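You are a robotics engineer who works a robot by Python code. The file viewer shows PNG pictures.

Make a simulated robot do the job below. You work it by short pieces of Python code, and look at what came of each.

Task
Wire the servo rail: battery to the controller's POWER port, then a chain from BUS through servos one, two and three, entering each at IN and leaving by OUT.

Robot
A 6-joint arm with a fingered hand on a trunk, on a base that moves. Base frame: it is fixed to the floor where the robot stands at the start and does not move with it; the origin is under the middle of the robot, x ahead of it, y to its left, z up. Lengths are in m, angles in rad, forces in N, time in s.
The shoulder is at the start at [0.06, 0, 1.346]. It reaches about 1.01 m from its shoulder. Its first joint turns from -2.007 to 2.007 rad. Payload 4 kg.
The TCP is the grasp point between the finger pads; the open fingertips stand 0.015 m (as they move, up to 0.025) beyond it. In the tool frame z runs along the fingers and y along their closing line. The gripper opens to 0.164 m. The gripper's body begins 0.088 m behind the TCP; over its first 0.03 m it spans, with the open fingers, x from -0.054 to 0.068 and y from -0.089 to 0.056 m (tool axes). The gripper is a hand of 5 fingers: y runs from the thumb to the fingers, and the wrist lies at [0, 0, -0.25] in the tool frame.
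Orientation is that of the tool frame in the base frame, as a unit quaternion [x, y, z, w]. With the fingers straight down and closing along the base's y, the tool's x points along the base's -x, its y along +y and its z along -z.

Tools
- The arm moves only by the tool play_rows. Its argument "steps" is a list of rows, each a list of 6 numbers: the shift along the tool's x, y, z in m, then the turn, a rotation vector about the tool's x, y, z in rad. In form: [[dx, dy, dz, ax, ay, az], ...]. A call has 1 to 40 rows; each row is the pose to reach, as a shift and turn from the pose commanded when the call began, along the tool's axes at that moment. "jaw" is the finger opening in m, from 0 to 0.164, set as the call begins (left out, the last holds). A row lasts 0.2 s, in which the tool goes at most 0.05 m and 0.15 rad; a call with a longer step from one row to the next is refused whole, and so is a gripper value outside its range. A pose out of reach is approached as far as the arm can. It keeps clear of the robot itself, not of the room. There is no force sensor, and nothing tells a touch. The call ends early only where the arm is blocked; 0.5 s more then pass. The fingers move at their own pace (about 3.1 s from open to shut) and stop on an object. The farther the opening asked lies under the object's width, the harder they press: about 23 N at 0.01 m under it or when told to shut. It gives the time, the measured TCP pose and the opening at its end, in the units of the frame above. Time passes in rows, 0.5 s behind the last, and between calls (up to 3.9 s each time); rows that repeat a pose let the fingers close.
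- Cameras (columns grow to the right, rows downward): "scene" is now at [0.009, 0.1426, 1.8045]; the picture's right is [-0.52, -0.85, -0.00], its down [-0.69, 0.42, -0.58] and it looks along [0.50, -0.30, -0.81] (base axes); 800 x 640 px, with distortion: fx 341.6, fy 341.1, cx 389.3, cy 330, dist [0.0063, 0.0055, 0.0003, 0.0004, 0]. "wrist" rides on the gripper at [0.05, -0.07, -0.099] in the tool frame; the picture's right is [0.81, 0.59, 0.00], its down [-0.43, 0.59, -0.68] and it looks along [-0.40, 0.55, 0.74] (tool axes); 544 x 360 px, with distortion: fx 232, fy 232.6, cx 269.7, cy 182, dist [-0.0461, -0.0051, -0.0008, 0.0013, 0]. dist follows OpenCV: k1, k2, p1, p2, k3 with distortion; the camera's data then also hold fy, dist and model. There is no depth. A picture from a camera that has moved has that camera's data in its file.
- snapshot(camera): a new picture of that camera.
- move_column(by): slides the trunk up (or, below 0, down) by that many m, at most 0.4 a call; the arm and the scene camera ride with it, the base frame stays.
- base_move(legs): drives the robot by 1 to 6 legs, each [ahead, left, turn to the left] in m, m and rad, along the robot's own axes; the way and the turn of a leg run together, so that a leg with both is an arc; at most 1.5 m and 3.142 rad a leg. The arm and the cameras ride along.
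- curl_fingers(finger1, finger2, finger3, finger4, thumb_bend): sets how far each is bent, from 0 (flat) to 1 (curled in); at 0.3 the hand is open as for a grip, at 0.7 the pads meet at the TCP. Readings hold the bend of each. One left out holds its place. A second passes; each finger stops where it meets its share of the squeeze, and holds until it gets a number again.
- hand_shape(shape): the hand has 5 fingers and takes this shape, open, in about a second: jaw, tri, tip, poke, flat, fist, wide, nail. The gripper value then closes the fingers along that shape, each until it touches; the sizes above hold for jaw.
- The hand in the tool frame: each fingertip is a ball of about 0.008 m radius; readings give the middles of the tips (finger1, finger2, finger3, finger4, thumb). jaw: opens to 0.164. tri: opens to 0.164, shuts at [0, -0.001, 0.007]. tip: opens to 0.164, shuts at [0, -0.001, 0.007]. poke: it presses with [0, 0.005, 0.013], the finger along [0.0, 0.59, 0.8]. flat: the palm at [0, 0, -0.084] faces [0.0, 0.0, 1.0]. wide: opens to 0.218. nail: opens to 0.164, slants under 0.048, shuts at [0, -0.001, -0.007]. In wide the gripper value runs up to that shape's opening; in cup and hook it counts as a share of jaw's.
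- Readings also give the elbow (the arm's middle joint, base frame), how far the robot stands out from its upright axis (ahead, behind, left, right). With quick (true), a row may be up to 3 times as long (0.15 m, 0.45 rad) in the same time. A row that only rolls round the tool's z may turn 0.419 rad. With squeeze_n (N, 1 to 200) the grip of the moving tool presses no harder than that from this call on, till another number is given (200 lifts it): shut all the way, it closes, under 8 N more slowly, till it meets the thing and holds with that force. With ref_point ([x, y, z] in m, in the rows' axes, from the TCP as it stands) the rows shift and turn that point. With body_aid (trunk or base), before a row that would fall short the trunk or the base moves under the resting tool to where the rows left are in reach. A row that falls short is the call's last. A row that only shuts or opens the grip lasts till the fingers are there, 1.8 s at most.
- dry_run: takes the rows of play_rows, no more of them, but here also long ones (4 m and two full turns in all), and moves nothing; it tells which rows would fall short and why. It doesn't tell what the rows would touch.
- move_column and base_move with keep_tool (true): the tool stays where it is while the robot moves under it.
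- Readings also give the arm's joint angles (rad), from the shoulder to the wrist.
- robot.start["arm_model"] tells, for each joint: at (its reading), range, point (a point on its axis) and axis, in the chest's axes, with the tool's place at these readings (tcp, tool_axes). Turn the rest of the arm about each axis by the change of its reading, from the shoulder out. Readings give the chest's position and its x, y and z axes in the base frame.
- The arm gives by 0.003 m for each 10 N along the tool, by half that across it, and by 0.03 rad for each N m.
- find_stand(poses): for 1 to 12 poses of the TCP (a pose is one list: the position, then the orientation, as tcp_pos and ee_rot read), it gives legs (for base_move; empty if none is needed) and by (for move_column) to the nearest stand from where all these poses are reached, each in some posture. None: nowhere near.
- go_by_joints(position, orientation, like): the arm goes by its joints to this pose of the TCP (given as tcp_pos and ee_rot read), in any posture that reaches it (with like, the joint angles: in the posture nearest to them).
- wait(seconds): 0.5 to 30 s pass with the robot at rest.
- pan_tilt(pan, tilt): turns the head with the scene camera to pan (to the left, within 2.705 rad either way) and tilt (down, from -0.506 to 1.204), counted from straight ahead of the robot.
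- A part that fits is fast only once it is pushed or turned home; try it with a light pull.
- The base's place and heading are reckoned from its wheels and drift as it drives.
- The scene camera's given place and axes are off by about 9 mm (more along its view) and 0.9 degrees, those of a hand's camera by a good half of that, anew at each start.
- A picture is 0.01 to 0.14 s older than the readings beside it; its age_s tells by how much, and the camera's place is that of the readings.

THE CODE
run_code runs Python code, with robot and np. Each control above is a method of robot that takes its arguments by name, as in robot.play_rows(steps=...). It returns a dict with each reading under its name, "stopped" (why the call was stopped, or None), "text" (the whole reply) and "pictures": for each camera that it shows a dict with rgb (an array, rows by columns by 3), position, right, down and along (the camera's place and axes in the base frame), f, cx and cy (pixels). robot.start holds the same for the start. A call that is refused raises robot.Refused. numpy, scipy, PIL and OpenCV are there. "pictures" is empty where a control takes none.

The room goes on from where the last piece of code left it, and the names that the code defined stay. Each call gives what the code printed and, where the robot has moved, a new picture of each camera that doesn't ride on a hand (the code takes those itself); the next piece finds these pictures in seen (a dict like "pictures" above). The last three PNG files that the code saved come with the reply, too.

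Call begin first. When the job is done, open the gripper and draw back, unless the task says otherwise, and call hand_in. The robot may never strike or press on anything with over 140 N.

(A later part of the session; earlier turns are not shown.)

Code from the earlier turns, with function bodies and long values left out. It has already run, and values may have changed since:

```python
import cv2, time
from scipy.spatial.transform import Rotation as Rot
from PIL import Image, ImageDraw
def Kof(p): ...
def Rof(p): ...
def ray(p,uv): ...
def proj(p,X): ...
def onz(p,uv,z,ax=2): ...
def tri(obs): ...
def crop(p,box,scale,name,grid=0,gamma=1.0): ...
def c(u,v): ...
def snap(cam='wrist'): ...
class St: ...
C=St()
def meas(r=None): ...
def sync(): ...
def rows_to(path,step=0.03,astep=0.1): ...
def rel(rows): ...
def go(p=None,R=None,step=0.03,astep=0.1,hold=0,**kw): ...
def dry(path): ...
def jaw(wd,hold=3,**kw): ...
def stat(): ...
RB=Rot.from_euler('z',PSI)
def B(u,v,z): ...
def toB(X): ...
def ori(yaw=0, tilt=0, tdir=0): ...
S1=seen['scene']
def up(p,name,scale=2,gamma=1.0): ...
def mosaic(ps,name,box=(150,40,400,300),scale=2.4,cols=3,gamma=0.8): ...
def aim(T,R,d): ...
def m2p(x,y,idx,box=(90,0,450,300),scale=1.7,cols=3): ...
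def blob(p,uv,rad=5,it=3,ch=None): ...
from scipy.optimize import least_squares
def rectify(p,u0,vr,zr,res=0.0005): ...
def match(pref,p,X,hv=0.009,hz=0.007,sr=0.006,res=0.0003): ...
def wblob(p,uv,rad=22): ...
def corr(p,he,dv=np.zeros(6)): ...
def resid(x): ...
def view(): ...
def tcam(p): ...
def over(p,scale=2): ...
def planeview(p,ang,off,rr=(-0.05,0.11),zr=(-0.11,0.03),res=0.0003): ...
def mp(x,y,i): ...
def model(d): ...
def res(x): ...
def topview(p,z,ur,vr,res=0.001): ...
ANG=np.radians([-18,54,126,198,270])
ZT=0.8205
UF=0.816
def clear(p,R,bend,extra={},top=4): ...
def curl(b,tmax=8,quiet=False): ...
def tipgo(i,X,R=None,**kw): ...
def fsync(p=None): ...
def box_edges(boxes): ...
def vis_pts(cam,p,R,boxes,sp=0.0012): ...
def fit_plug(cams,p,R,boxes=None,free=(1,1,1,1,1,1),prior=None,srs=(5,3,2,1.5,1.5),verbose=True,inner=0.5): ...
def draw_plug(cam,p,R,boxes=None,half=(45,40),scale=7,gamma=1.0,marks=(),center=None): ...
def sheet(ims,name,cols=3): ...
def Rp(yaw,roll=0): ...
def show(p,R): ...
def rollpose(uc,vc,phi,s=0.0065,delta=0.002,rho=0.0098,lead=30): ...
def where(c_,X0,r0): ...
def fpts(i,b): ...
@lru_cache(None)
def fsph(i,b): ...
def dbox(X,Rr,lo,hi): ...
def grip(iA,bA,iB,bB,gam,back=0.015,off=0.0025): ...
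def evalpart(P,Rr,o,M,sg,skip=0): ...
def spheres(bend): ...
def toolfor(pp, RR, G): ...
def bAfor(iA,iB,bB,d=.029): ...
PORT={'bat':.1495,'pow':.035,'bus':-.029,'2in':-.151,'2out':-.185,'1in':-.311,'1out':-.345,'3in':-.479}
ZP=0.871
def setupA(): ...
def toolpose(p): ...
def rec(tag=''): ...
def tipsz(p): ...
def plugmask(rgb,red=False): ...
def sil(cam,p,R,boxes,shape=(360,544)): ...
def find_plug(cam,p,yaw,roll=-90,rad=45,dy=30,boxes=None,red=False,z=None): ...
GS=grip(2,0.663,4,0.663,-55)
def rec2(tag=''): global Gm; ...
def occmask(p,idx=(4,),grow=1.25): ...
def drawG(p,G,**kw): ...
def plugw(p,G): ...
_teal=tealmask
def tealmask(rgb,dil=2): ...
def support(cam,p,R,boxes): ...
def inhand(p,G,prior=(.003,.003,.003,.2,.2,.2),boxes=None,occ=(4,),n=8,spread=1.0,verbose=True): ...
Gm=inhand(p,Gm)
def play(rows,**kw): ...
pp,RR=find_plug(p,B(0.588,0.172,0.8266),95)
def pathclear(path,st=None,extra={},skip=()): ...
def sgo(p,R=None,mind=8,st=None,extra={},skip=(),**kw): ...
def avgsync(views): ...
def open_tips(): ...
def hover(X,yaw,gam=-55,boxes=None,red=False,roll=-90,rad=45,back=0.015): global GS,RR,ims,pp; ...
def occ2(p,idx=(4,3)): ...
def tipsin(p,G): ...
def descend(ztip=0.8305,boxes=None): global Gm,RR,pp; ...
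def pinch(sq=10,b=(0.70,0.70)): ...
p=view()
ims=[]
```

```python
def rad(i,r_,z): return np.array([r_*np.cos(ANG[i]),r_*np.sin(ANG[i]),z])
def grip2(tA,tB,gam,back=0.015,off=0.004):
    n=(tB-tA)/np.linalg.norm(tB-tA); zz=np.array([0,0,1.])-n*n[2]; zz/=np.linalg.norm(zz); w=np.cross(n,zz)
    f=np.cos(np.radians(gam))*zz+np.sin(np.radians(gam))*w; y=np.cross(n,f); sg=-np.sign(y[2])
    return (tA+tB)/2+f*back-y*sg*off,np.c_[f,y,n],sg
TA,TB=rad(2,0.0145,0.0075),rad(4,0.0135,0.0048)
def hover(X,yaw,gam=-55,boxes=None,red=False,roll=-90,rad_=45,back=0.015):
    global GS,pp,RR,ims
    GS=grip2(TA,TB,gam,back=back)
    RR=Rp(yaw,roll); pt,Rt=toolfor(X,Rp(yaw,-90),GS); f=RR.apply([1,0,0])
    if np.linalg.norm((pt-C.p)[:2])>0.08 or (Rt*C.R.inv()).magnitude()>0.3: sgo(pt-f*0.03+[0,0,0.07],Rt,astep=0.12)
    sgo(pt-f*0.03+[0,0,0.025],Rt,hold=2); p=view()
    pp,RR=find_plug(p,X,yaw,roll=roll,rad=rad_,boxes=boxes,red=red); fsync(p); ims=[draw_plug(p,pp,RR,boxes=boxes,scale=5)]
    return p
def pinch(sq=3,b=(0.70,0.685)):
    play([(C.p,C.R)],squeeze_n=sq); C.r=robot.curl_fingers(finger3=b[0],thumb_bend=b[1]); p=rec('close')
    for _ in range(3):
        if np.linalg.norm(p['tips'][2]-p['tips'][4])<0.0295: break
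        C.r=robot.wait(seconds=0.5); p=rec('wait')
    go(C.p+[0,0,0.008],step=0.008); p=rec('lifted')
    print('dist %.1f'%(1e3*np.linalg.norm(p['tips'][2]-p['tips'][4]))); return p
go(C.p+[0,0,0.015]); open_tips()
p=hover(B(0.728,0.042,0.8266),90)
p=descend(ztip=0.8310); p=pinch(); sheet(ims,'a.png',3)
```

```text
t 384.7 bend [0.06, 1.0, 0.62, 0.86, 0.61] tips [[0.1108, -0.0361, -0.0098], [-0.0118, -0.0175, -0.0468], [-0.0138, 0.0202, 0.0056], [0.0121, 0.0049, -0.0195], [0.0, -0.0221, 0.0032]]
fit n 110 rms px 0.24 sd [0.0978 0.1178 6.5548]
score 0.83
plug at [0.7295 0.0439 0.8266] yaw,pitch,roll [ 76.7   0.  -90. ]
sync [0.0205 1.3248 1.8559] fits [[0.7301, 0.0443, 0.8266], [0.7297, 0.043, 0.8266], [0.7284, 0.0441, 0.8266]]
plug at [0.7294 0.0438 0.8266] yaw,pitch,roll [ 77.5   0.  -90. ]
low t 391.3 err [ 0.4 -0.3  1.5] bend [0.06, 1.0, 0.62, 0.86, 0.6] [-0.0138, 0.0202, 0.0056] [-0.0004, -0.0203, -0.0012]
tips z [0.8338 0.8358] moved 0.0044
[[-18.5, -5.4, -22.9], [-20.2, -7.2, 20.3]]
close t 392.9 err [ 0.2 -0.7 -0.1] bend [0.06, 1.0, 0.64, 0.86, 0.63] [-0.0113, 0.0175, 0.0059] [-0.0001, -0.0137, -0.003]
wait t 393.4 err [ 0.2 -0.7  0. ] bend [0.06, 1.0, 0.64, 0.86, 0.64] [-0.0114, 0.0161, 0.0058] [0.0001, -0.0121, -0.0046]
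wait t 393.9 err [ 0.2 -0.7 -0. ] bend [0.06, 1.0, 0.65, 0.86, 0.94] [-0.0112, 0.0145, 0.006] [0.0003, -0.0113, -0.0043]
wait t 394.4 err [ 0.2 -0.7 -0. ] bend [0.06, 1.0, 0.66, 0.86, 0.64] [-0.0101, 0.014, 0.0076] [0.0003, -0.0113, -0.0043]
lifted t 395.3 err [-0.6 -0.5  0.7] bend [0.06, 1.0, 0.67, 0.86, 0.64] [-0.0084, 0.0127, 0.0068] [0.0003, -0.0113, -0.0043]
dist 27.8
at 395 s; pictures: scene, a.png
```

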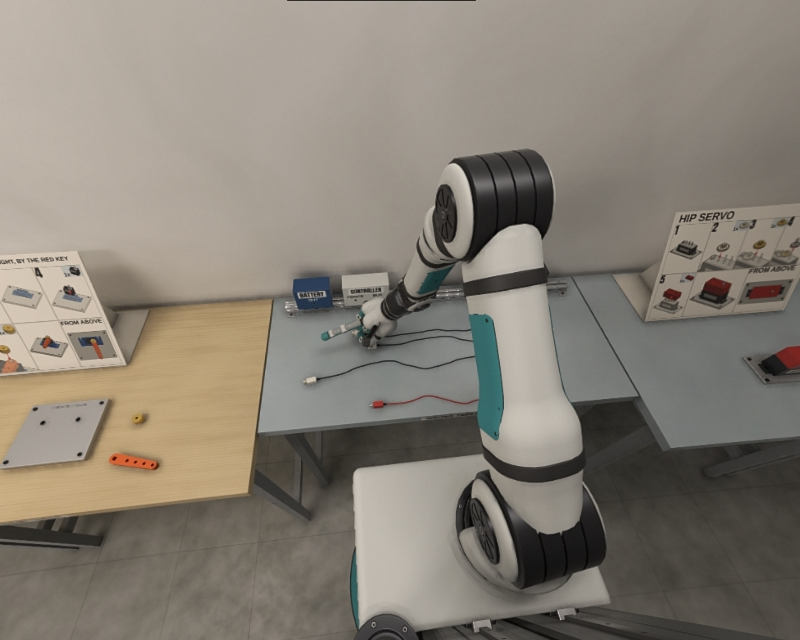

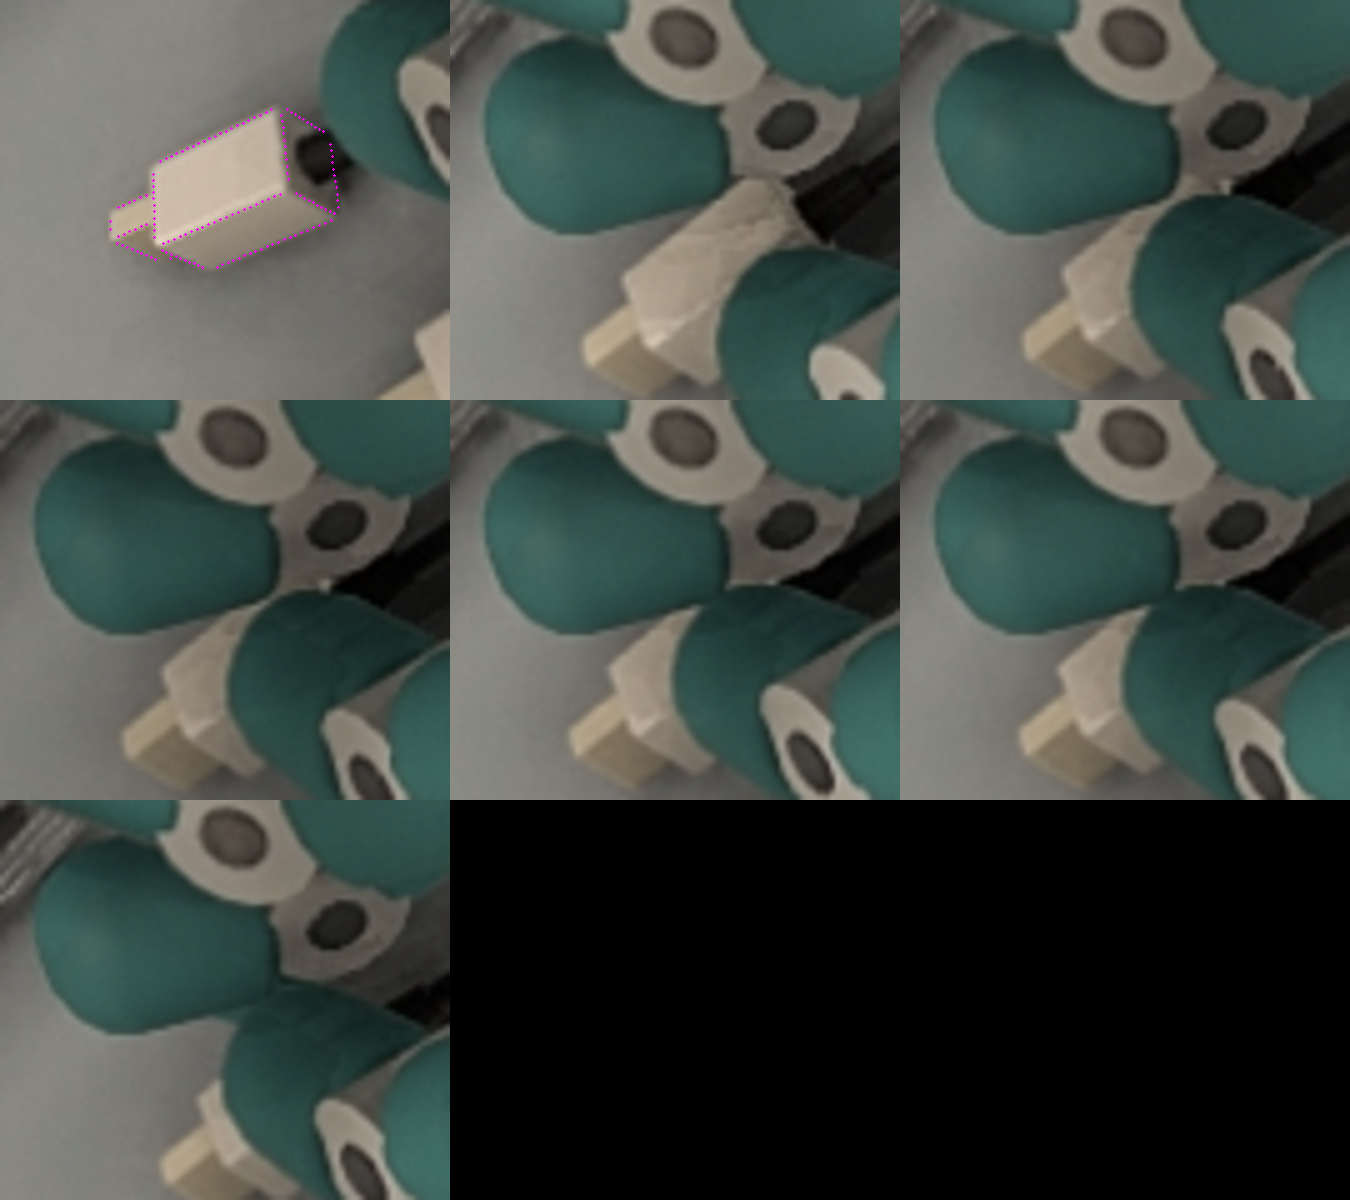

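```python
play([(C.p,C.R)],squeeze_n=10)
curl([None,None,0.58,None,0.58],tmax=1); go(C.p+[0,0,0.03]); open_tips()
go(C.p+B(-0.02,-0.045,0.01),hold=2); p=view(); over(p).rotate(180).save('a.png')
aL=find_plug(p,B(0.7294,0.0438,0.8266),78,rad=20); bL=find_plug(p,B(0.684,0.016,0.8266),90,rad=20)
```

```text
t 398.1 bend [0.06, 1.0, 0.62, 0.86, 0.57] tips [[0.1108, -0.0361, -0.0098], [-0.0116, -0.0169, -0.0481], [-0.0148, 0.0193, 0.0068], [0.0128, 0.0048, -0.0201], [0.0001, -0.0286, 0.0009]]
t 402.7 bend [0.06, 1.0, 0.62, 0.86, 0.61] tips [[0.1108, -0.0361, -0.0098], [-0.0116, -0.0169, -0.0481], [-0.0143, 0.0199, 0.0063], [0.0128, 0.0048, -0.0201], [-0.0001, -0.0217, 0.0041]]
fit n 105 rms px 0.21 sd [0.1075 0.1015 7.3324]
score 0.86
plug at [0.727  0.0455 0.8266] yaw,pitch,roll [ 81.6   0.  -90. ]
fit n 113 rms px 0.37 sd [0.0682 0.0728 5.6025]
score 0.86
plug at [0.6847 0.0111 0.8266] yaw,pitch,roll [ 89.3   0.  -90. ]
at 404 s; pictures: scene, a.png
```

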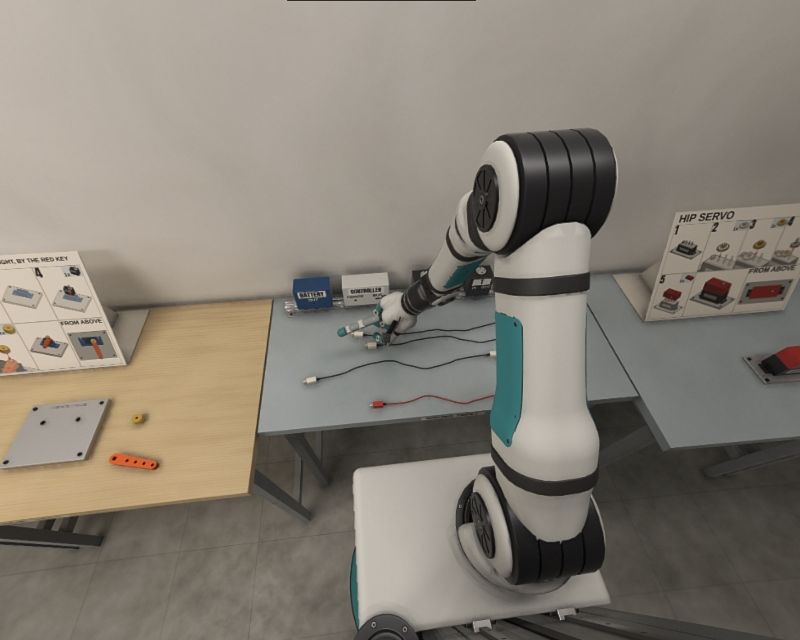

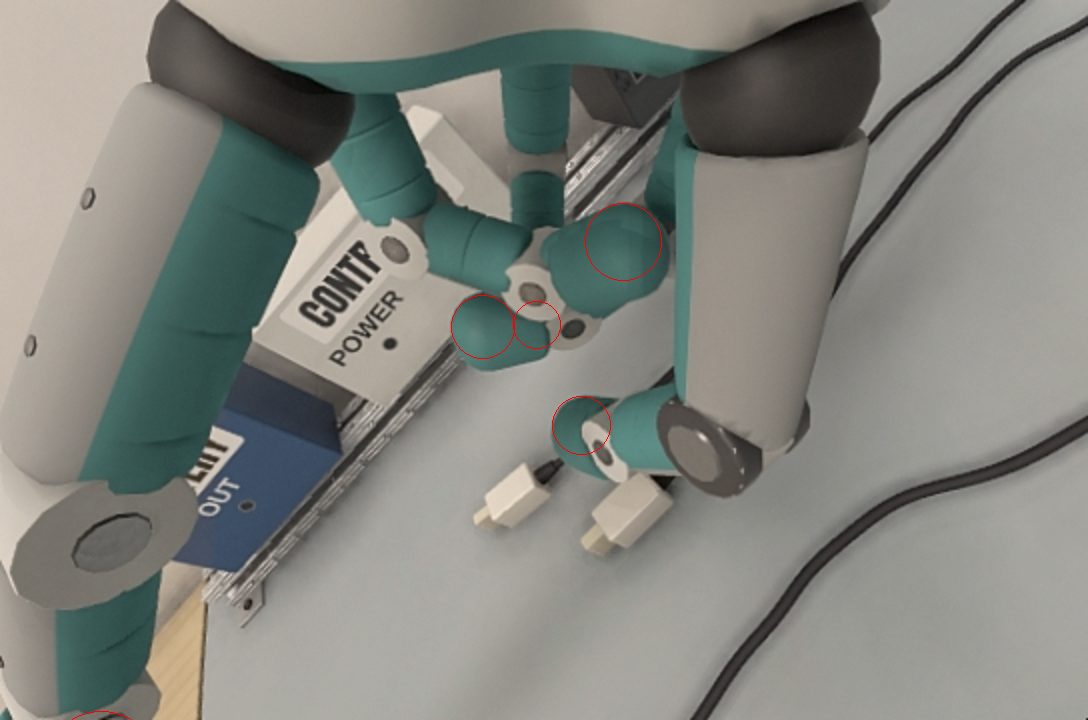

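```python
def plugbox(pR):
    c=np.array([[x,y,z] for x in (-.033,.009) for y in (-.0065,.0065) for z in (-.0065,.0065)]); X=toB(pR[0]+pR[1].apply(c)); return (X.min(0),X.max(0)+[0,0,0.001])
for gam,back in ((-55,.015),(-75,.011),(-85,.011)):
    G=grip2(TA,TB,gam,back=back); print(gam,clear(*toolfor(*aL,G),[0,1,.62,.87,.62],{'bL':plugbox(bL)},top=5))
p=hover(aL[0],82,gam=-80,back=0.011,rad_=20)
p=descend(ztip=0.8305); p=pinch(sq=4); sheet(ims,'a.png',3)
```

```text
-55 [(-6.0, 'thumb_bend.1', 'bL'), (-2.7, 'thumb_bend.2', 'bench'), (1.5, 'finger3.2', 'bench'), (17.1, 'finger4.0', 'bL'), (19.3, 'finger2.2', 'bL')]
-75 [(-2.0, 'thumb_bend.2', 'bench'), (1.3, 'thumb_bend.1', 'bL'), (2.7, 'finger3.2', 'bench'), (26.8, 'finger4.1', 'bench'), (28.1, 'finger4.1', 'bL')]
-85 [(-1.5, 'thumb_bend.2', 'bench'), (3.3, 'finger3.2', 'bench'), (3.3, 'thumb_bend.2', 'bL'), (19.6, 'finger1.2', 'bench'), (28.1, 'finger4.1', 'bench')]
fit n 122 rms px 0.25 sd [0.0782 0.0602 6.0948]
score 0.87
plug at [0.7253 0.0456 0.8266] yaw,pitch,roll [ 81.8   0.  -90. ]
sync [ 1.2343 -0.6299  0.4788] fits [[0.7253, 0.0443, 0.8266], [0.726, 0.0446, 0.8266], [0.7264, 0.0443, 0.8266]]
plug at [0.7259 0.0444 0.8266] yaw,pitch,roll [ 81.7   0.  -90. ]
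low t 410.3 err [0.  0.5 0.7] bend [0.06, 1.0, 0.62, 0.86, 0.62] [-0.0143, 0.0199, 0.0063] [-0.0001, -0.0217, 0.0041]
tips z [0.8318 0.8296] moved 0.0
[[-14.2, -4.9, -22.8], [-13.7, -2.7, 21.2]]
close t 411.9 err [-0.6  1.7  0.8] bend [0.06, 1.0, 0.64, 0.86, 0.65] [-0.0111, 0.0164, 0.0071] [-0.0001, -0.0181, 0.006]
wait t 412.4 err [0.  1.3 0.2] bend [0.06, 1.0, 0.65, 0.86, 0.69] [-0.0094, 0.0157, 0.0065] [0.0003, -0.0127, 0.0055]
wait t 412.9 err [-0.   1.2  0.1] bend [0.06, 1.0, 0.64, 0.86, 0.69] [-0.0112, 0.016, 0.0078] [0.0003, -0.0078, 0.004]
lifted t 413.8 err [-0.4  0.5 -1. ] bend [0.06, 1.0, 0.64, 0.86, 0.68] [-0.0112, 0.016, 0.0078] [0.0003, -0.0078, 0.004]
dist 26.7
at 414 s; pictures: scene, a.png
```

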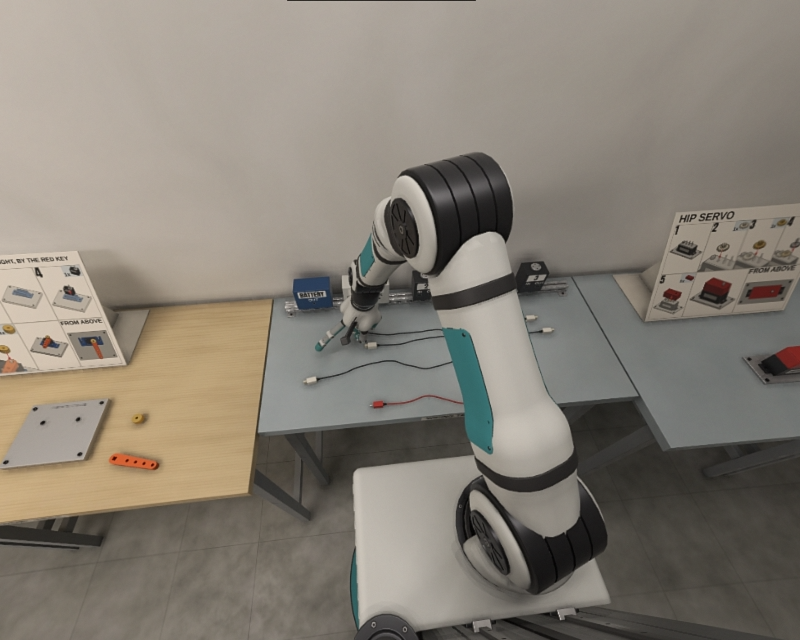

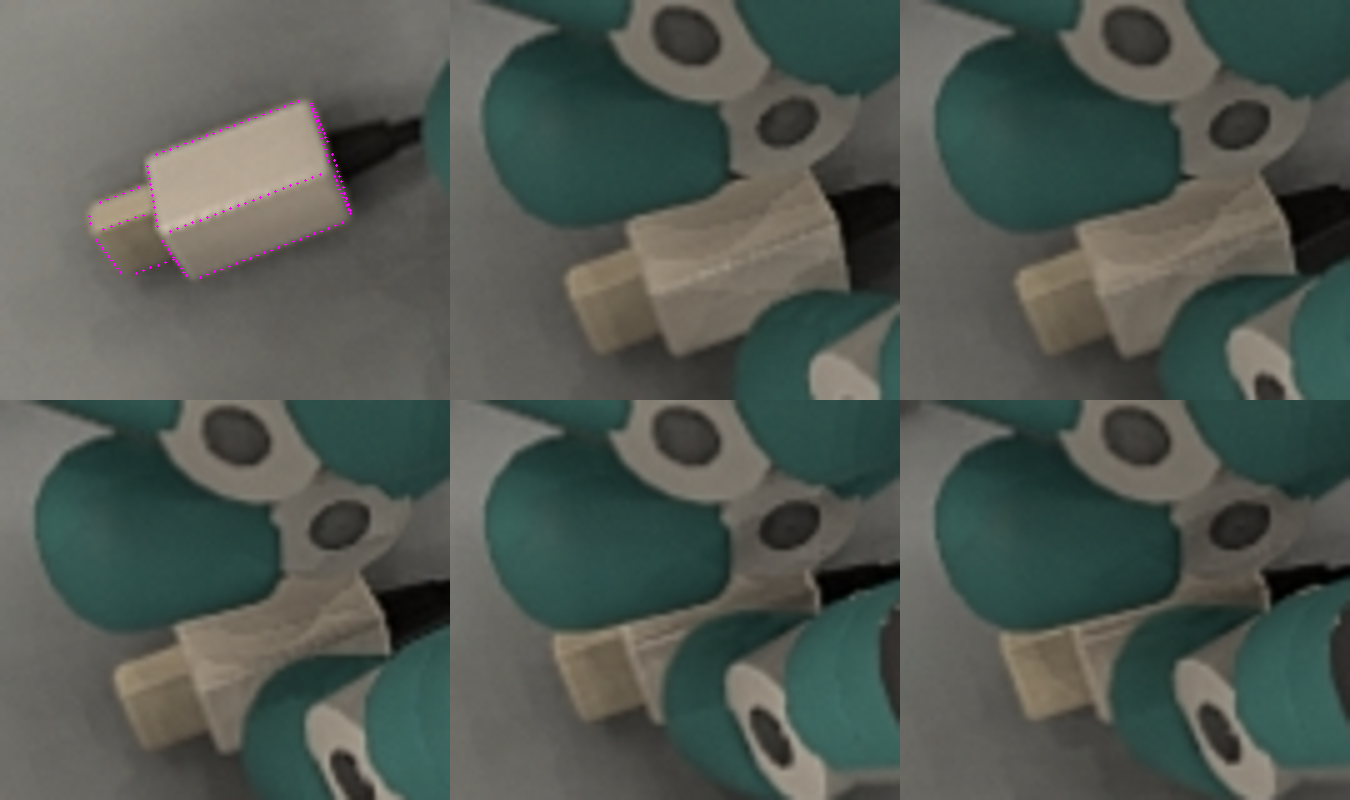

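```python
ims=[]
go(C.p+[0,0,0.010],step=0.01); go(C.p+B(0.008,-0.09,0),step=0.015); rec('moved')
for sq,b in ((7,(0.70,0.69)),(12,(0.72,0.69))):
    play([(C.p,C.R)],squeeze_n=sq); C.r=robot.curl_fingers(finger3=b[0],thumb_bend=b[1]); rec(sq)
    C.r=robot.wait(seconds=2); p=rec('wait')
sheet(ims,'a.png',3)
```

```text
moved t 416.4 err [ 0.3 -0.1  1.9] bend [0.06, 1.0, 0.64, 0.86, 0.68] [-0.0112, 0.016, 0.0078] [-0.0002, -0.0073, 0.0022]
7 t 418.0 err [0.6 0.  2. ] bend [0.06, 1.0, 0.63, 0.86, 0.7] [-0.0117, 0.0171, 0.0092] [0.0, -0.0068, 0.0038]
wait t 420.0 err [ 0.6 -0.   2. ] bend [0.06, 1.0, 0.63, 0.86, 0.7] [-0.0117, 0.0171, 0.0092] [0.0009, -0.0064, 0.0029]
12 t 421.3 err [ 0.6 -0.   2. ] bend [0.06, 1.0, 0.62, 0.86, 0.75] [-0.0105, 0.0185, 0.0103] [0.001, -0.0034, 0.0009]
wait t 423.3 err [ 0.6 -0.   2. ] bend [0.06, 1.0, 0.62, 0.86, 0.75] [-0.0105, 0.0185, 0.0103] [0.001, -0.0034, 0.0009]
at 423 s; pictures: scene, a.png
```

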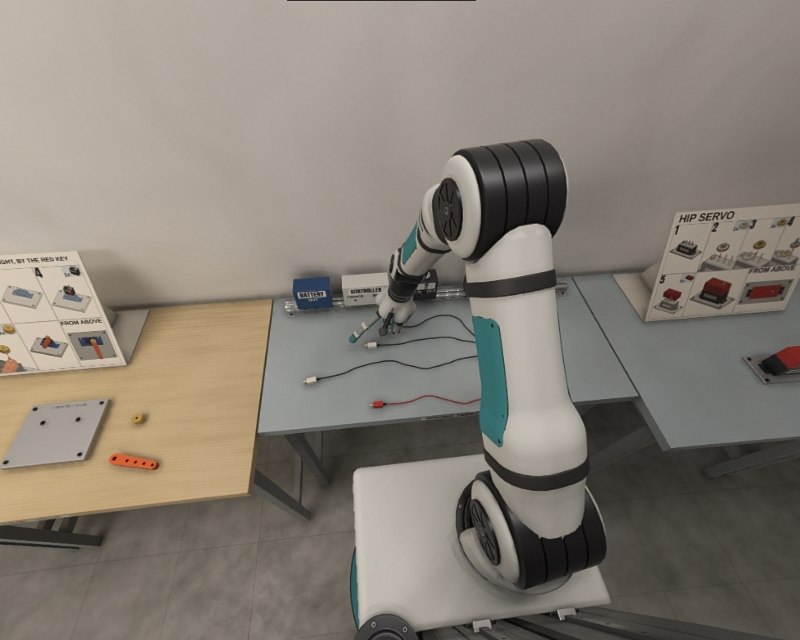

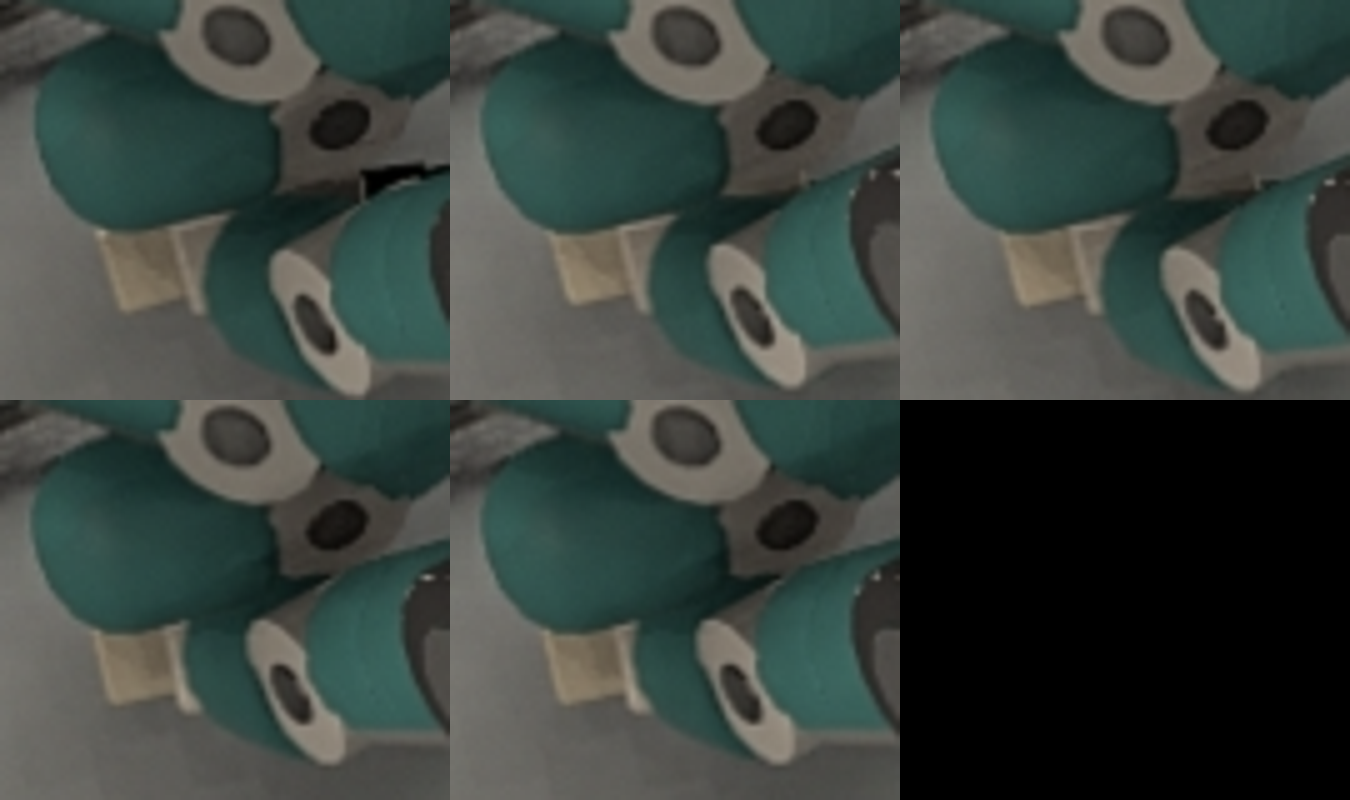

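```python
ims=[]; p=fsync(); print(tipsz(p))
go(C.p+[0,0,0.8315-tipsz(p)[0]],step=0.005,hold=1); rec('down')
curl([None,None,0.60,None,0.62],tmax=1); rec('open')
go(C.p+[0,0,0.03]); go(C.p+B(0,-0.025,0),hold=1); p=view()
over(p).rotate(180).save('b.png')
aL=find_plug(p,B(0.734,-0.046,0.8266),85); ims.append(draw_plug(p,*aL,scale=5))
sheet(ims,'a.png',3)
```

```text
[0.8474 0.8549]
down t 424.4 err [-1.   0.7 -1.3] bend [0.06, 1.0, 0.62, 0.86, 0.75] [-0.0105, 0.0185, 0.0103] [-0.0006, -0.0022, 0.0008]
t 426.5 bend [0.06, 1.0, 0.59, 0.86, 0.62] tips [[0.1108, -0.0361, -0.0098], [-0.0116, -0.0169, -0.0481], [-0.0178, 0.0235, 0.0082], [0.0141, 0.004, -0.0198], [0.0005, -0.0198, 0.0034]]
open t 426.5 err [-1.1  0.6 -1.5] bend [0.06, 1.0, 0.59, 0.86, 0.62] [-0.0178, 0.0235, 0.0082] [0.0005, -0.0198, 0.0034]
fit n 114 rms px 0.26 sd [0.0807 0.075  6.5447]
score 0.90
plug at [ 0.7365 -0.0411  0.8266] yaw,pitch,roll [110.4   0.  -90. ]
at 428 s; pictures: scene, b.png, a.png
```

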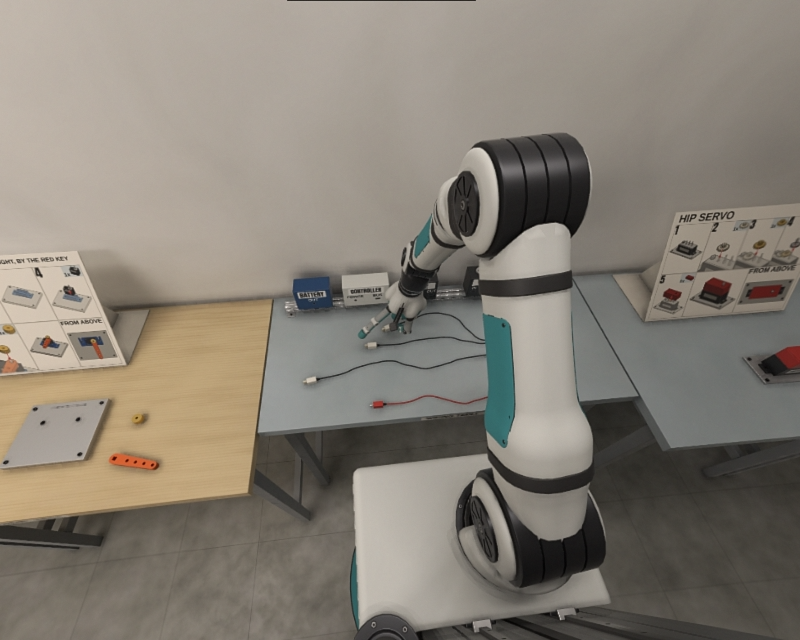

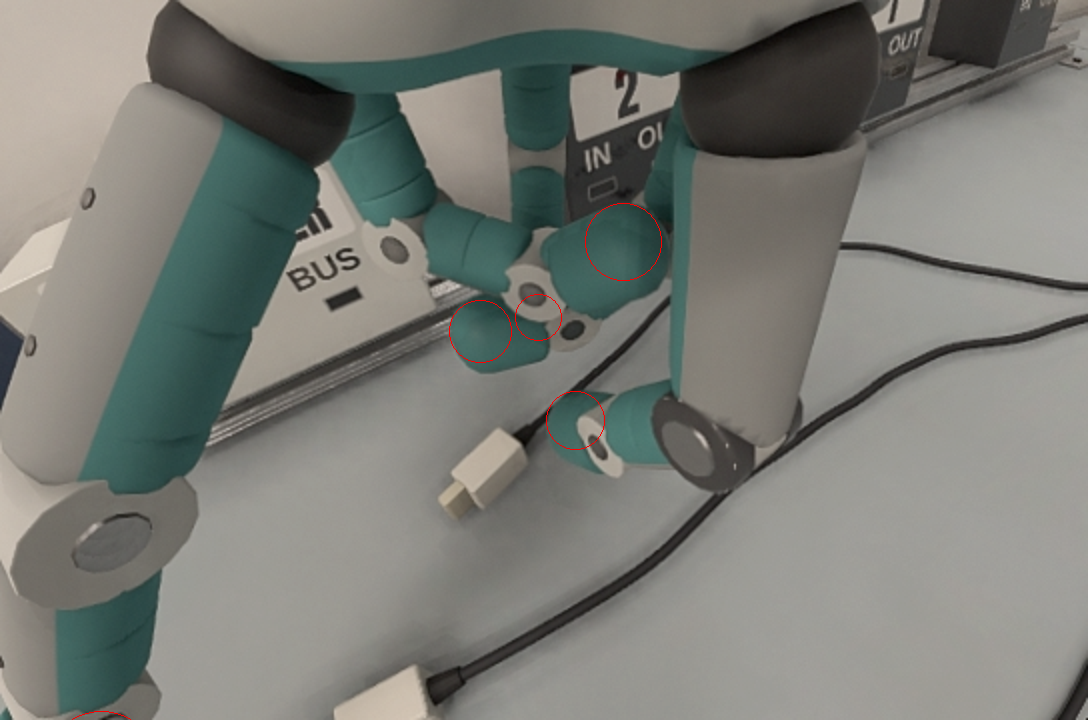

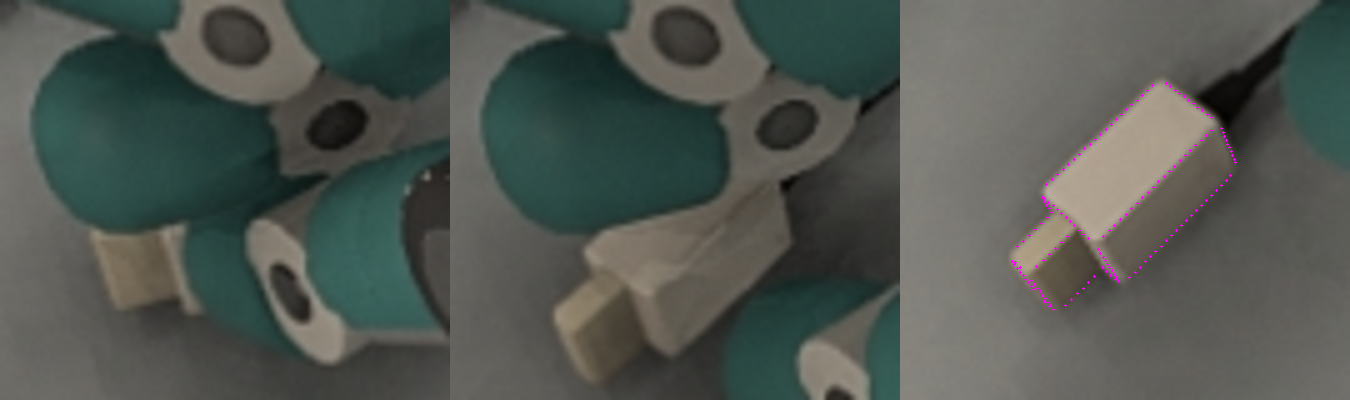

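```python
go(C.p+[0,0,0.07]); sgo(B(0.55,-0.02,0.93),ori(-100,0),astep=0.12)
curl([0,None,0.45,0.5,0.45],quiet=True); curl([None,0.5,None,None,None],quiet=True)
C.r=robot.hand_shape(shape='poke'); C.r=robot.wait(seconds=4)
curl([0,None,0.5,None,0.5],quiet=True); ph=view()
curl([None,None,None,1.0,None]); ST=[0.0,'H',0.63,1.0,0.69]
X=onz(seen['scene'],(377.5,404.3),0.827); print(toB(X)); T=B(0.503,0.005,0.827)
RV=[]
for yaw in (-100,-54,-150):
    R=ori(yaw,0); sgo(aim(T,R,0.05)+R.apply([0.012,0.009,0]),R,hold=3,astep=0.14,st=[0,'H',.5,1.0,.5]); RV.append(view())
Image.fromarray(planeview(ph,54,0.009)).save('b.png')
ims=[]
for p in RV:
    M=plugmask(p['rgb'],True); M=cv2.erode(M.astype(np.float32),np.ones((7,7))); j,i=np.nonzero(M>0.9); k=np.hypot(i-270,j-180)<80; c_=(int(i[k].mean()),int(j[k].mean())); print(c_); p['c']=c_
    ims.append(np.array(crop(p,(c_[0]-35,c_[1]-35,c_[0]+35,c_[1]+35),8,None).rotate(180)))
sheet(ims,'a.png',3)
```

```text
t 461.9 bend [0.09, 0.75, 0.5, 1.0, 0.5] tips [[0.1086, -0.036, -0.0094], [0.0161, 0.022, -0.0309], [-0.0293, 0.0385, 0.0064], [0.0205, 0.0054, -0.0457], [0.0002, -0.0497, 0.0071]]
[0.5114 0.0095 0.827 ]
(254, 187)
(248, 186)
(264, 187)
at 468 s; pictures: scene, b.png, a.png
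```

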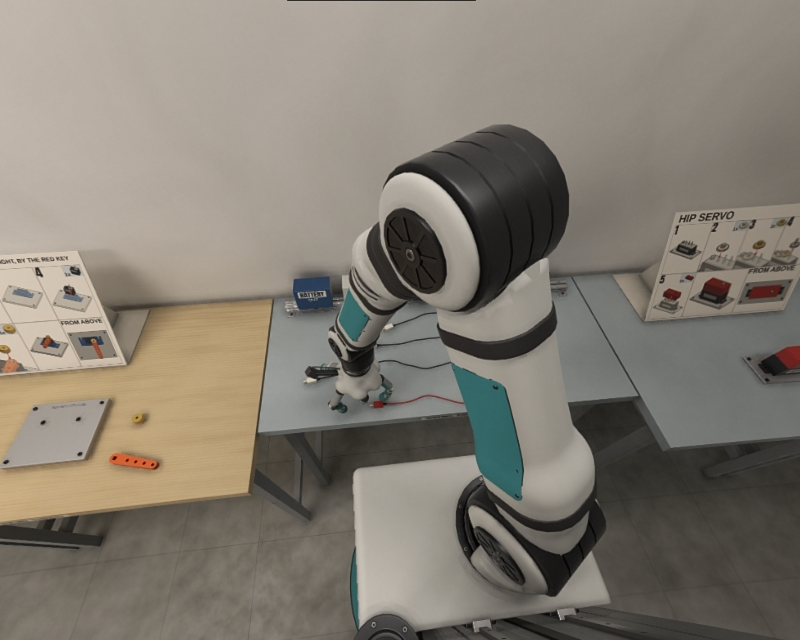

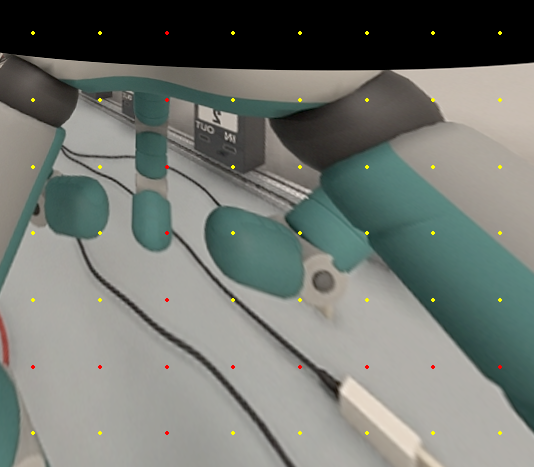

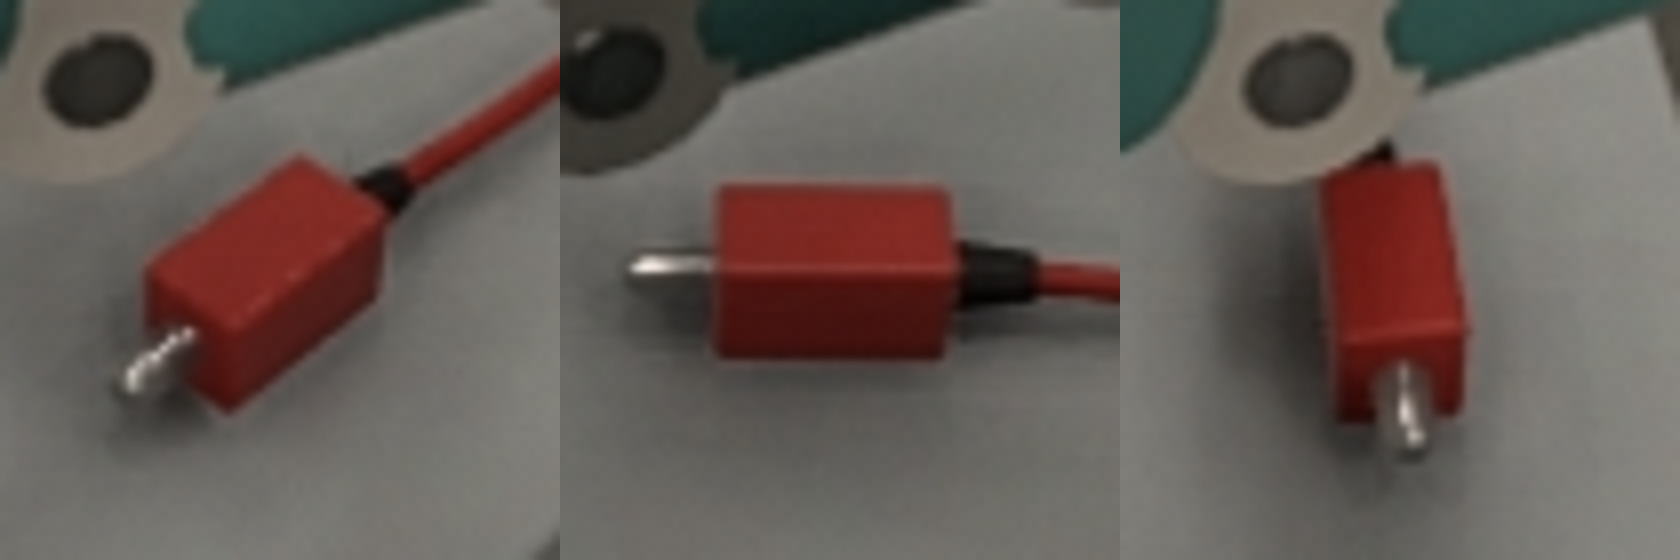

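```python
def rp(x,y,i):
    c_=RV[i]['c']; return m2p(x,y,i,box=(c_[0]-35,c_[1]-35,c_[0]+35,c_[1]+35),scale=8,cols=3)
ob=[(0,'Bfrt',144,271),(0,'Brrt',298,152),(0,'Brlt',386,211),(0,'Bflt',230,333),(0,'Bflb',229,416),(0,'Brlb',381,294),(0,'tip',118,396),
(1,'Bfrt',719,184),(1,'Brrt',948,187),(1,'Brlt',956,271),(1,'Bflt',714,270),(1,'Bflb',717,358),(1,'Brlb',945,360),(1,'tip',624,274),
(2,'Brlt',1437,161),(2,'Bflt',1469,324),(2,'Bfrt',1337,338),(2,'Bfrb',1338,426),(2,'Bflb',1462,411),(2,'tip',1412,448)]
def res(x):
    P=model([*x[3:6],0,0,0]); P['tip']=np.array([x[6],0,0]); R=Rp(x[2]*1000); o=x[7:].reshape(3,3)
    return np.r_[np.concatenate([proj(RV[i],B(x[0],x[1],ZT+x[5]/2)+o[i]+R.apply(P[n]))-rp(a,b,i) for i,n,a,b in ob])/0.3,x[7:]/0.0008]
s=least_squares(res,np.r_[0.503,0.017,0.09,.024,.013,.013,.009,np.zeros(9)],x_scale=0.001); print(s.x[:7]*1e3,np.sqrt(np.mean(s.fun**2)))
L_,W_,H_=s.x[3:6]
RP=[(np.array([-L_,-H_/2,-W_/2]),np.array([0,H_/2,W_/2]))]
rL=(B(s.x[0],s.x[1],ZT+H_/2),Rp(s.x[2]*1000,-90))
Gtest=(Gm[0],Gm[1])
for gam in (-40,-45,-55):
    G=grip2(rad(2,0.0195,0.009),rad(4,0.007,0.004),gam,back=0.016)
    print(gam,'eps',np.degrees(np.arcsin(-G[1][2,2])).round(),'pick',clear(*toolfor(*rL,grip2(TA,TB,gam)),[0,'H',.63,1,.63],top=5)[2:])
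    for roll in (-70,-45,-20,0):
        print('   ',roll,[clear(*toolfor(B(UF,PORT[k],ZP),Rp(0,roll),G),[0,'H',.64,1,.70],top=1) for k in ('bat','pow')])
```

```text
[509.658   10.8424  89.881   23.5607  12.2954  12.7732   9.3154] 0.8192946223263516
-40 eps 11.0 pick [(10.1, 'finger4.0', 'bench'), (33.8, 'palm', 'bench'), (47.3, 'finger2.2', 'bench')]
    -70 [[(3.9, 'finger2.1', 'bat')], [(3.9, 'finger2.1', 'ctl')]]
    -45 [[(3.3, 'finger2.1', 'bat')], [(3.3, 'finger2.1', 'ctl')]]
    -20 [[(4.6, 'finger2.1', 'ctl')], [(3.3, 'finger2.1', 'ctl')]]
    0 [[(4.6, 'finger2.1', 'ctl')], [(3.3, 'finger2.1', 'ctl')]]
-45 eps 11.0 pick [(14.7, 'finger4.0', 'bench'), (42.6, 'palm', 'bench'), (48.2, 'finger2.2', 'bench')]
    -70 [[(-0.8, 'finger2.1', 'bat')], [(-0.8, 'finger2.1', 'ctl')]]
    -45 [[(-1.5, 'finger2.1', 'bat')], [(-2.0, 'finger2.1', 'ctl')]]
    -20 [[(-2.1, 'finger2.0', 'ctl')], [(-2.1, 'finger2.0', 'ctl')]]
    0 [[(-2.1, 'finger2.0', 'ctl')], [(-2.1, 'finger2.0', 'ctl')]]
-55 eps 11.0 pick [(23.5, 'finger4.0', 'bench'), (49.0, 'finger2.2', 'bench'), (58.9, 'palm', 'bench')]
    -70 [[(-7.8, 'finger2.1', 'bat')], [(-7.8, 'finger2.1', 'ctl')]]
    -45 [[(-11.0, 'finger2.1', 'bat')], [(-14.6, 'finger2.1', 'ctl')]]
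    -20 [[(-17.1, 'finger2.0', 'ctl')], [(-17.1, 'finger2.0', 'ctl')]]
    0 [[(-17.1, 'finger2.0', 'ctl')], [(-17.1, 'finger2.0', 'ctl')]]
at 468 s; pictures: none, as the robot has not moved
```

```python
AM=robot.start['arm_model']; QA=np.array(AM['at']); QR=np.array(AM['range']); AP=np.array(AM['point']); AX=np.array(AM['axis'])
R_at=Rot.from_matrix(np.array(AM['tool_axes']).T)
def fk(q):
    R=Rot.identity(); t=np.zeros(3); pts=[]
    for i in (0,1,3,4,5,6):
        pts.append(R.apply(AP[i])+t)
        Ri=Rot.from_rotvec(AX[i]/np.linalg.norm(AX[i])*(q[i]-QA[i])); t=t+R.apply(AP[i]-Ri.apply(AP[i])); R=R*Ri
    return R.apply(AM['tcp'])+t,R*R_at,pts
def chest(d=(0,0,0)):
    return np.array(C.r['chest position'])+B(*d),Rot.from_matrix(np.array(C.r['chest axes']).T)
def ik(p,R,d=(0,0,0)):
    c,Rc=chest(d); p=Rc.inv().apply(np.array(p)-c); R=Rc.inv()*R; w=p-R.apply([0,0,0.25])-[0.0596,0.0007,0]
    q1=-np.arctan2(w[1],w[0]); h=np.hypot(w[0],w[1]); D=np.hypot(h,w[2]); l1,l2=0.3548,0.406
    if D>l1+l2-0.002: return []
    # elbow up
    a=np.arccos((l1**2+D**2-l2**2)/(2*l1*D)); e=np.pi-np.arccos((l1**2+l2**2-D**2)/(2*l1*l2))
    a0=np.arctan2(np.hypot(.1148-.0596,.1155),.331); f0=np.arctan2(np.hypot(.138,.2888),.0814-.3313)
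    q2=np.arctan2(h,w[2])-a-a0+QA[1]; q4=e-(f0-a0)+QA[3]
    R0=fk([q1,q2,0,q4,0,0,0])[1]; F=R0.inv()*R; R6=R0.inv()*fk([q1,q2,0,q4,0,0.1,0])[1]; ax=R6.as_rotvec()/0.1
    Bm=Rot.from_matrix(np.c_[np.cross(ax,[0,0,1]),ax,[0,0,1]]); a5,a6,a7=(Bm.inv()*F*Bm).as_euler('ZYZ'); wr=lambda x:(x+np.pi)%(2*np.pi)-np.pi
    return [np.array([q1,q2,0,q4,a5,a6,a7]),np.array([q1,q2,0,q4,wr(a5+np.pi),-a6,wr(a7+np.pi)])]
print(ik(*meas()),C.r['joint angles'])
def track(path,d=(0,0,0),q0=None,br=None):
    # continuous joint path through poses; prints the ends and the smallest margin
    qs=[]; q=q0
    for (pa,Ra),(pb,Rb) in zip(path[:-1],path[1:]):
        dv=(Ra.inv()*Rb).as_rotvec(); n=max(2,int(np.linalg.norm(pb-pa)/0.01+np.linalg.norm(dv)/0.05))
        for t in np.linspace(0,1,n):
            s=ik(pa+(pb-pa)*t,Ra*Rot.from_rotvec(dv*t),d)
            if not s: return 'too far'
            if q is None: q=s[br]
            s=[x+2*np.pi*np.round((q-x)/(2*np.pi)) for x in s]; q=min(s,key=lambda x:np.abs(x-q).sum()); qs.append(q)
    qs=np.array(qs); mg=np.minimum(qs-QR[:,0],QR[:,1]-qs).min(0)
    return 'start %s end %s margins %s min|q6| %.2f'%(qs[0].round(2),qs[-1].round(2),mg[[0,1,3,4,5,6]].round(2),np.abs(qs[:,5]).min())
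G=grip2(TA,TB,-40,back=0.016)
print(toB(onz(S1,(493.5,420),0.827)),toB(onz(S1,(379.5,429.5),0.827)))
for roll in (-80,-60,-40):
    path=[toolfor(B(0.51,-0.35,0.827),Rp(-90,-90),G),toolfor(B(0.52,-0.33,0.95),Rp(-90,-90),G),toolfor(B(0.68,-0.19,0.95),Rp(-45,-80),G),toolfor(B(0.76,0.035,0.89),Rp(0,roll),G),toolfor(B(UF,0.035,ZP),Rp(0,roll),G)]
    for br in (0,1): print(roll,br,track(path,br=br))
```

```text
[array([-0.561 ,  0.4227,  0.    ,  2.3262,  0.0076,  0.3887,  1.6028]), array([-0.561 ,  0.4227,  0.    ,  2.3262, -3.1339, -0.3887, -1.5388])] [-0.565, 0.426, 0.0, 2.321, 0.005, 0.391, 1.609]
[ 0.5067 -0.3304  0.827 ] [0.5104 0.0074 0.827 ]
-80 0 start [-0.06  0.74  0.    2.34 -1.33  0.89 -2.06] end [-0.45  0.71  0.    2.05 -2.48  0.54 -2.05] margins [1.45 0.65 0.14 0.38 0.4  0.59] min|q6| 0.54
-80 1 start [-0.06  0.74  0.    2.34  1.81 -0.89  1.08] end [-0.45  0.71  0.    2.05  0.66 -0.54  1.09] margins [1.45 0.65 0.14 0.79 0.4  1.88] min|q6| 0.54
-60 0 start [-0.06  0.74  0.    2.34 -1.33  0.89 -2.06] end [-0.32  0.72  0.    2.11 -3.11  0.61 -1.32] margins [ 1.57  0.65  0.14 -0.25  0.4   0.59] min|q6| 0.61
-60 1 start [-0.06  0.74  0.    2.34  1.81 -0.89  1.08] end [-0.32  0.72  0.    2.11  0.03 -0.61  1.82] margins [1.57 0.65 0.14 0.79 0.4  1.18] min|q6| 0.61
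-40 0 start [-0.06  0.74  0.    2.34 -1.33  0.89 -2.06] end [-0.2   0.79  0.    2.12 -3.5   0.84 -0.83] margins [ 1.61  0.65  0.11 -0.64  0.4   0.59] min|q6| 0.59
-40 1 start [-0.06  0.74  0.    2.34  1.81 -0.89  1.08] end [-0.2   0.79  0.    2.12 -0.36 -0.84  2.31] margins [1.61 0.65 0.11 0.79 0.4  0.69] min|q6| 0.59
at 468 s; pictures: none, as the robot has not moved
```

```python
def byjoints(p,R,br):
    q=ik(p,R)[br]; print('like',q.round(2))
    C.r=robot.go_by_joints(position=list(map(float,p)),orientation=list(map(float,R.as_quat())),like=list(map(float,q)))
    print(C.r['stopped'],C.r['joint angles']); C.r=robot.wait(seconds=0.5); fsync()
go(C.p+[0,0,0.06]); sgo(B(0.55,-0.2,1.05),ori(-100,0),astep=0.14,step=0.04)
rR=B(0.503,-0.345,ZT+0.0064)
pt,Rt=toolfor(rR,Rp(-90,-90),G)
byjoints(pt+B(0.03,0,0.19),Rt,1)
open_tips()
p=hover(rR,-90,gam=-40,boxes=RP,red=True,back=0.016); sheet(ims,'a.png',1)
```

```text
like [-0.07  0.18  0.    2.38  2.14 -1.1   0.52]
Traceback (most recent call last):
  File "code65", line 9, in <module>
    byjoints(pt+B(0.03,0,0.19),Rt,1)
    ~~~~~~~~^^^^^^^^^^^^^^^^^^^^^^^^
  File "code65", line 4, in byjoints
    C.r=robot.go_by_joints(position=list(map(float,p)),orientation=list(map(float,R.as_quat())),like=list(map(float,q)))
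        ~~~~~~~~~~~~~~~~~~^^^^^^^^^^^^^^^^^^^^^^^^^^^^^^^^^^^^^^^^^^^^^^^^^^^^^^^^^^^^^^^^^^^^^^^^^^^^^^^^^^^^^^^^^^^^^^
Refused: it found no way there; nothing moved
at 471 s; pictures: scene
```

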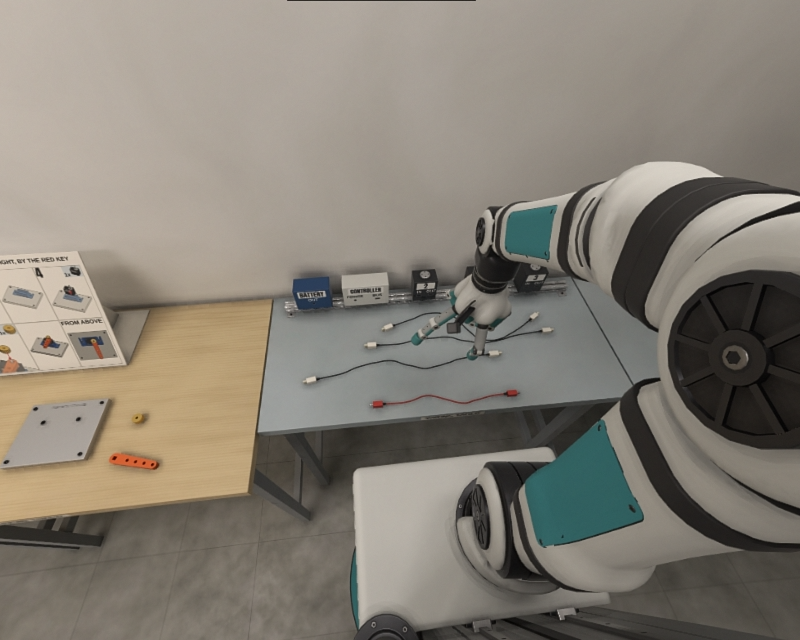

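```python
def fkw(q):
    c,Rc=chest(); p,R,_=fk(q); return c+Rc.apply(p),Rc*R
def jrows(qs):
    q=np.array(C.r['joint angles']); rows=[]
    for q1 in qs:
        q1=np.array(q1,float); n=int(np.ceil(max(np.abs(q1-q)[[0,1,3]].max()/0.035,np.abs(q1-q)[4:].sum()/0.12,1)))
        rows+=[fkw(q+(q1-q)*i/n) for i in range(1,n+1)]; q=q1
    return rows
def jgo(qs,mind=30):
    rows=jrows(qs); w_=min(clear(p_,R_,ST,top=1)[0] for p_,R_ in rows); print('rows',len(rows),'clearance',w_); assert w_[0]>mind
    play(rows_to(rows,0.045,0.14)+[rows[-1]]); print(C.r['joint angles']); fsync()
q=np.array(C.r['joint angles']); print(q)
qt=ik(pt+B(0.03,0,0.19),Rt)[1]
jgo([[qt[0],qt[1]+0.1,0,qt[3]-0.1,0,0.3,q[6]],[qt[0],qt[1]+0.1,0,qt[3]-0.1,0,-0.5,q[6]],qt])
open_tips()
p=hover(rR,-90,gam=-40,boxes=RP,red=True,back=0.016); sheet(ims,'a.png',1)
```

```text
[ 0.112 -0.101  0.     2.34   0.01   0.901  0.058]
rows 45 clearance (39.4, 'finger1.2', 'wall')
[-0.073, 0.182, 0.0, 2.388, 2.14, -1.1, 0.524]
t 486.6 bend [0.09, 0.75, 0.62, 1.0, 0.62] tips [[0.1086, -0.036, -0.0094], [0.0161, 0.022, -0.0309], [-0.0145, 0.0183, 0.0064], [0.0205, 0.0054, -0.0457], [0.0001, -0.0229, 0.0031]]
fit n 77 rms px 0.23 sd [0.1329 0.1212 9.6652]
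score 0.85
plug at [ 0.5027 -0.3522  0.8269] yaw,pitch,roll [-91.3  -0.  -90. ]
at 488 s; pictures: scene, a.png
```

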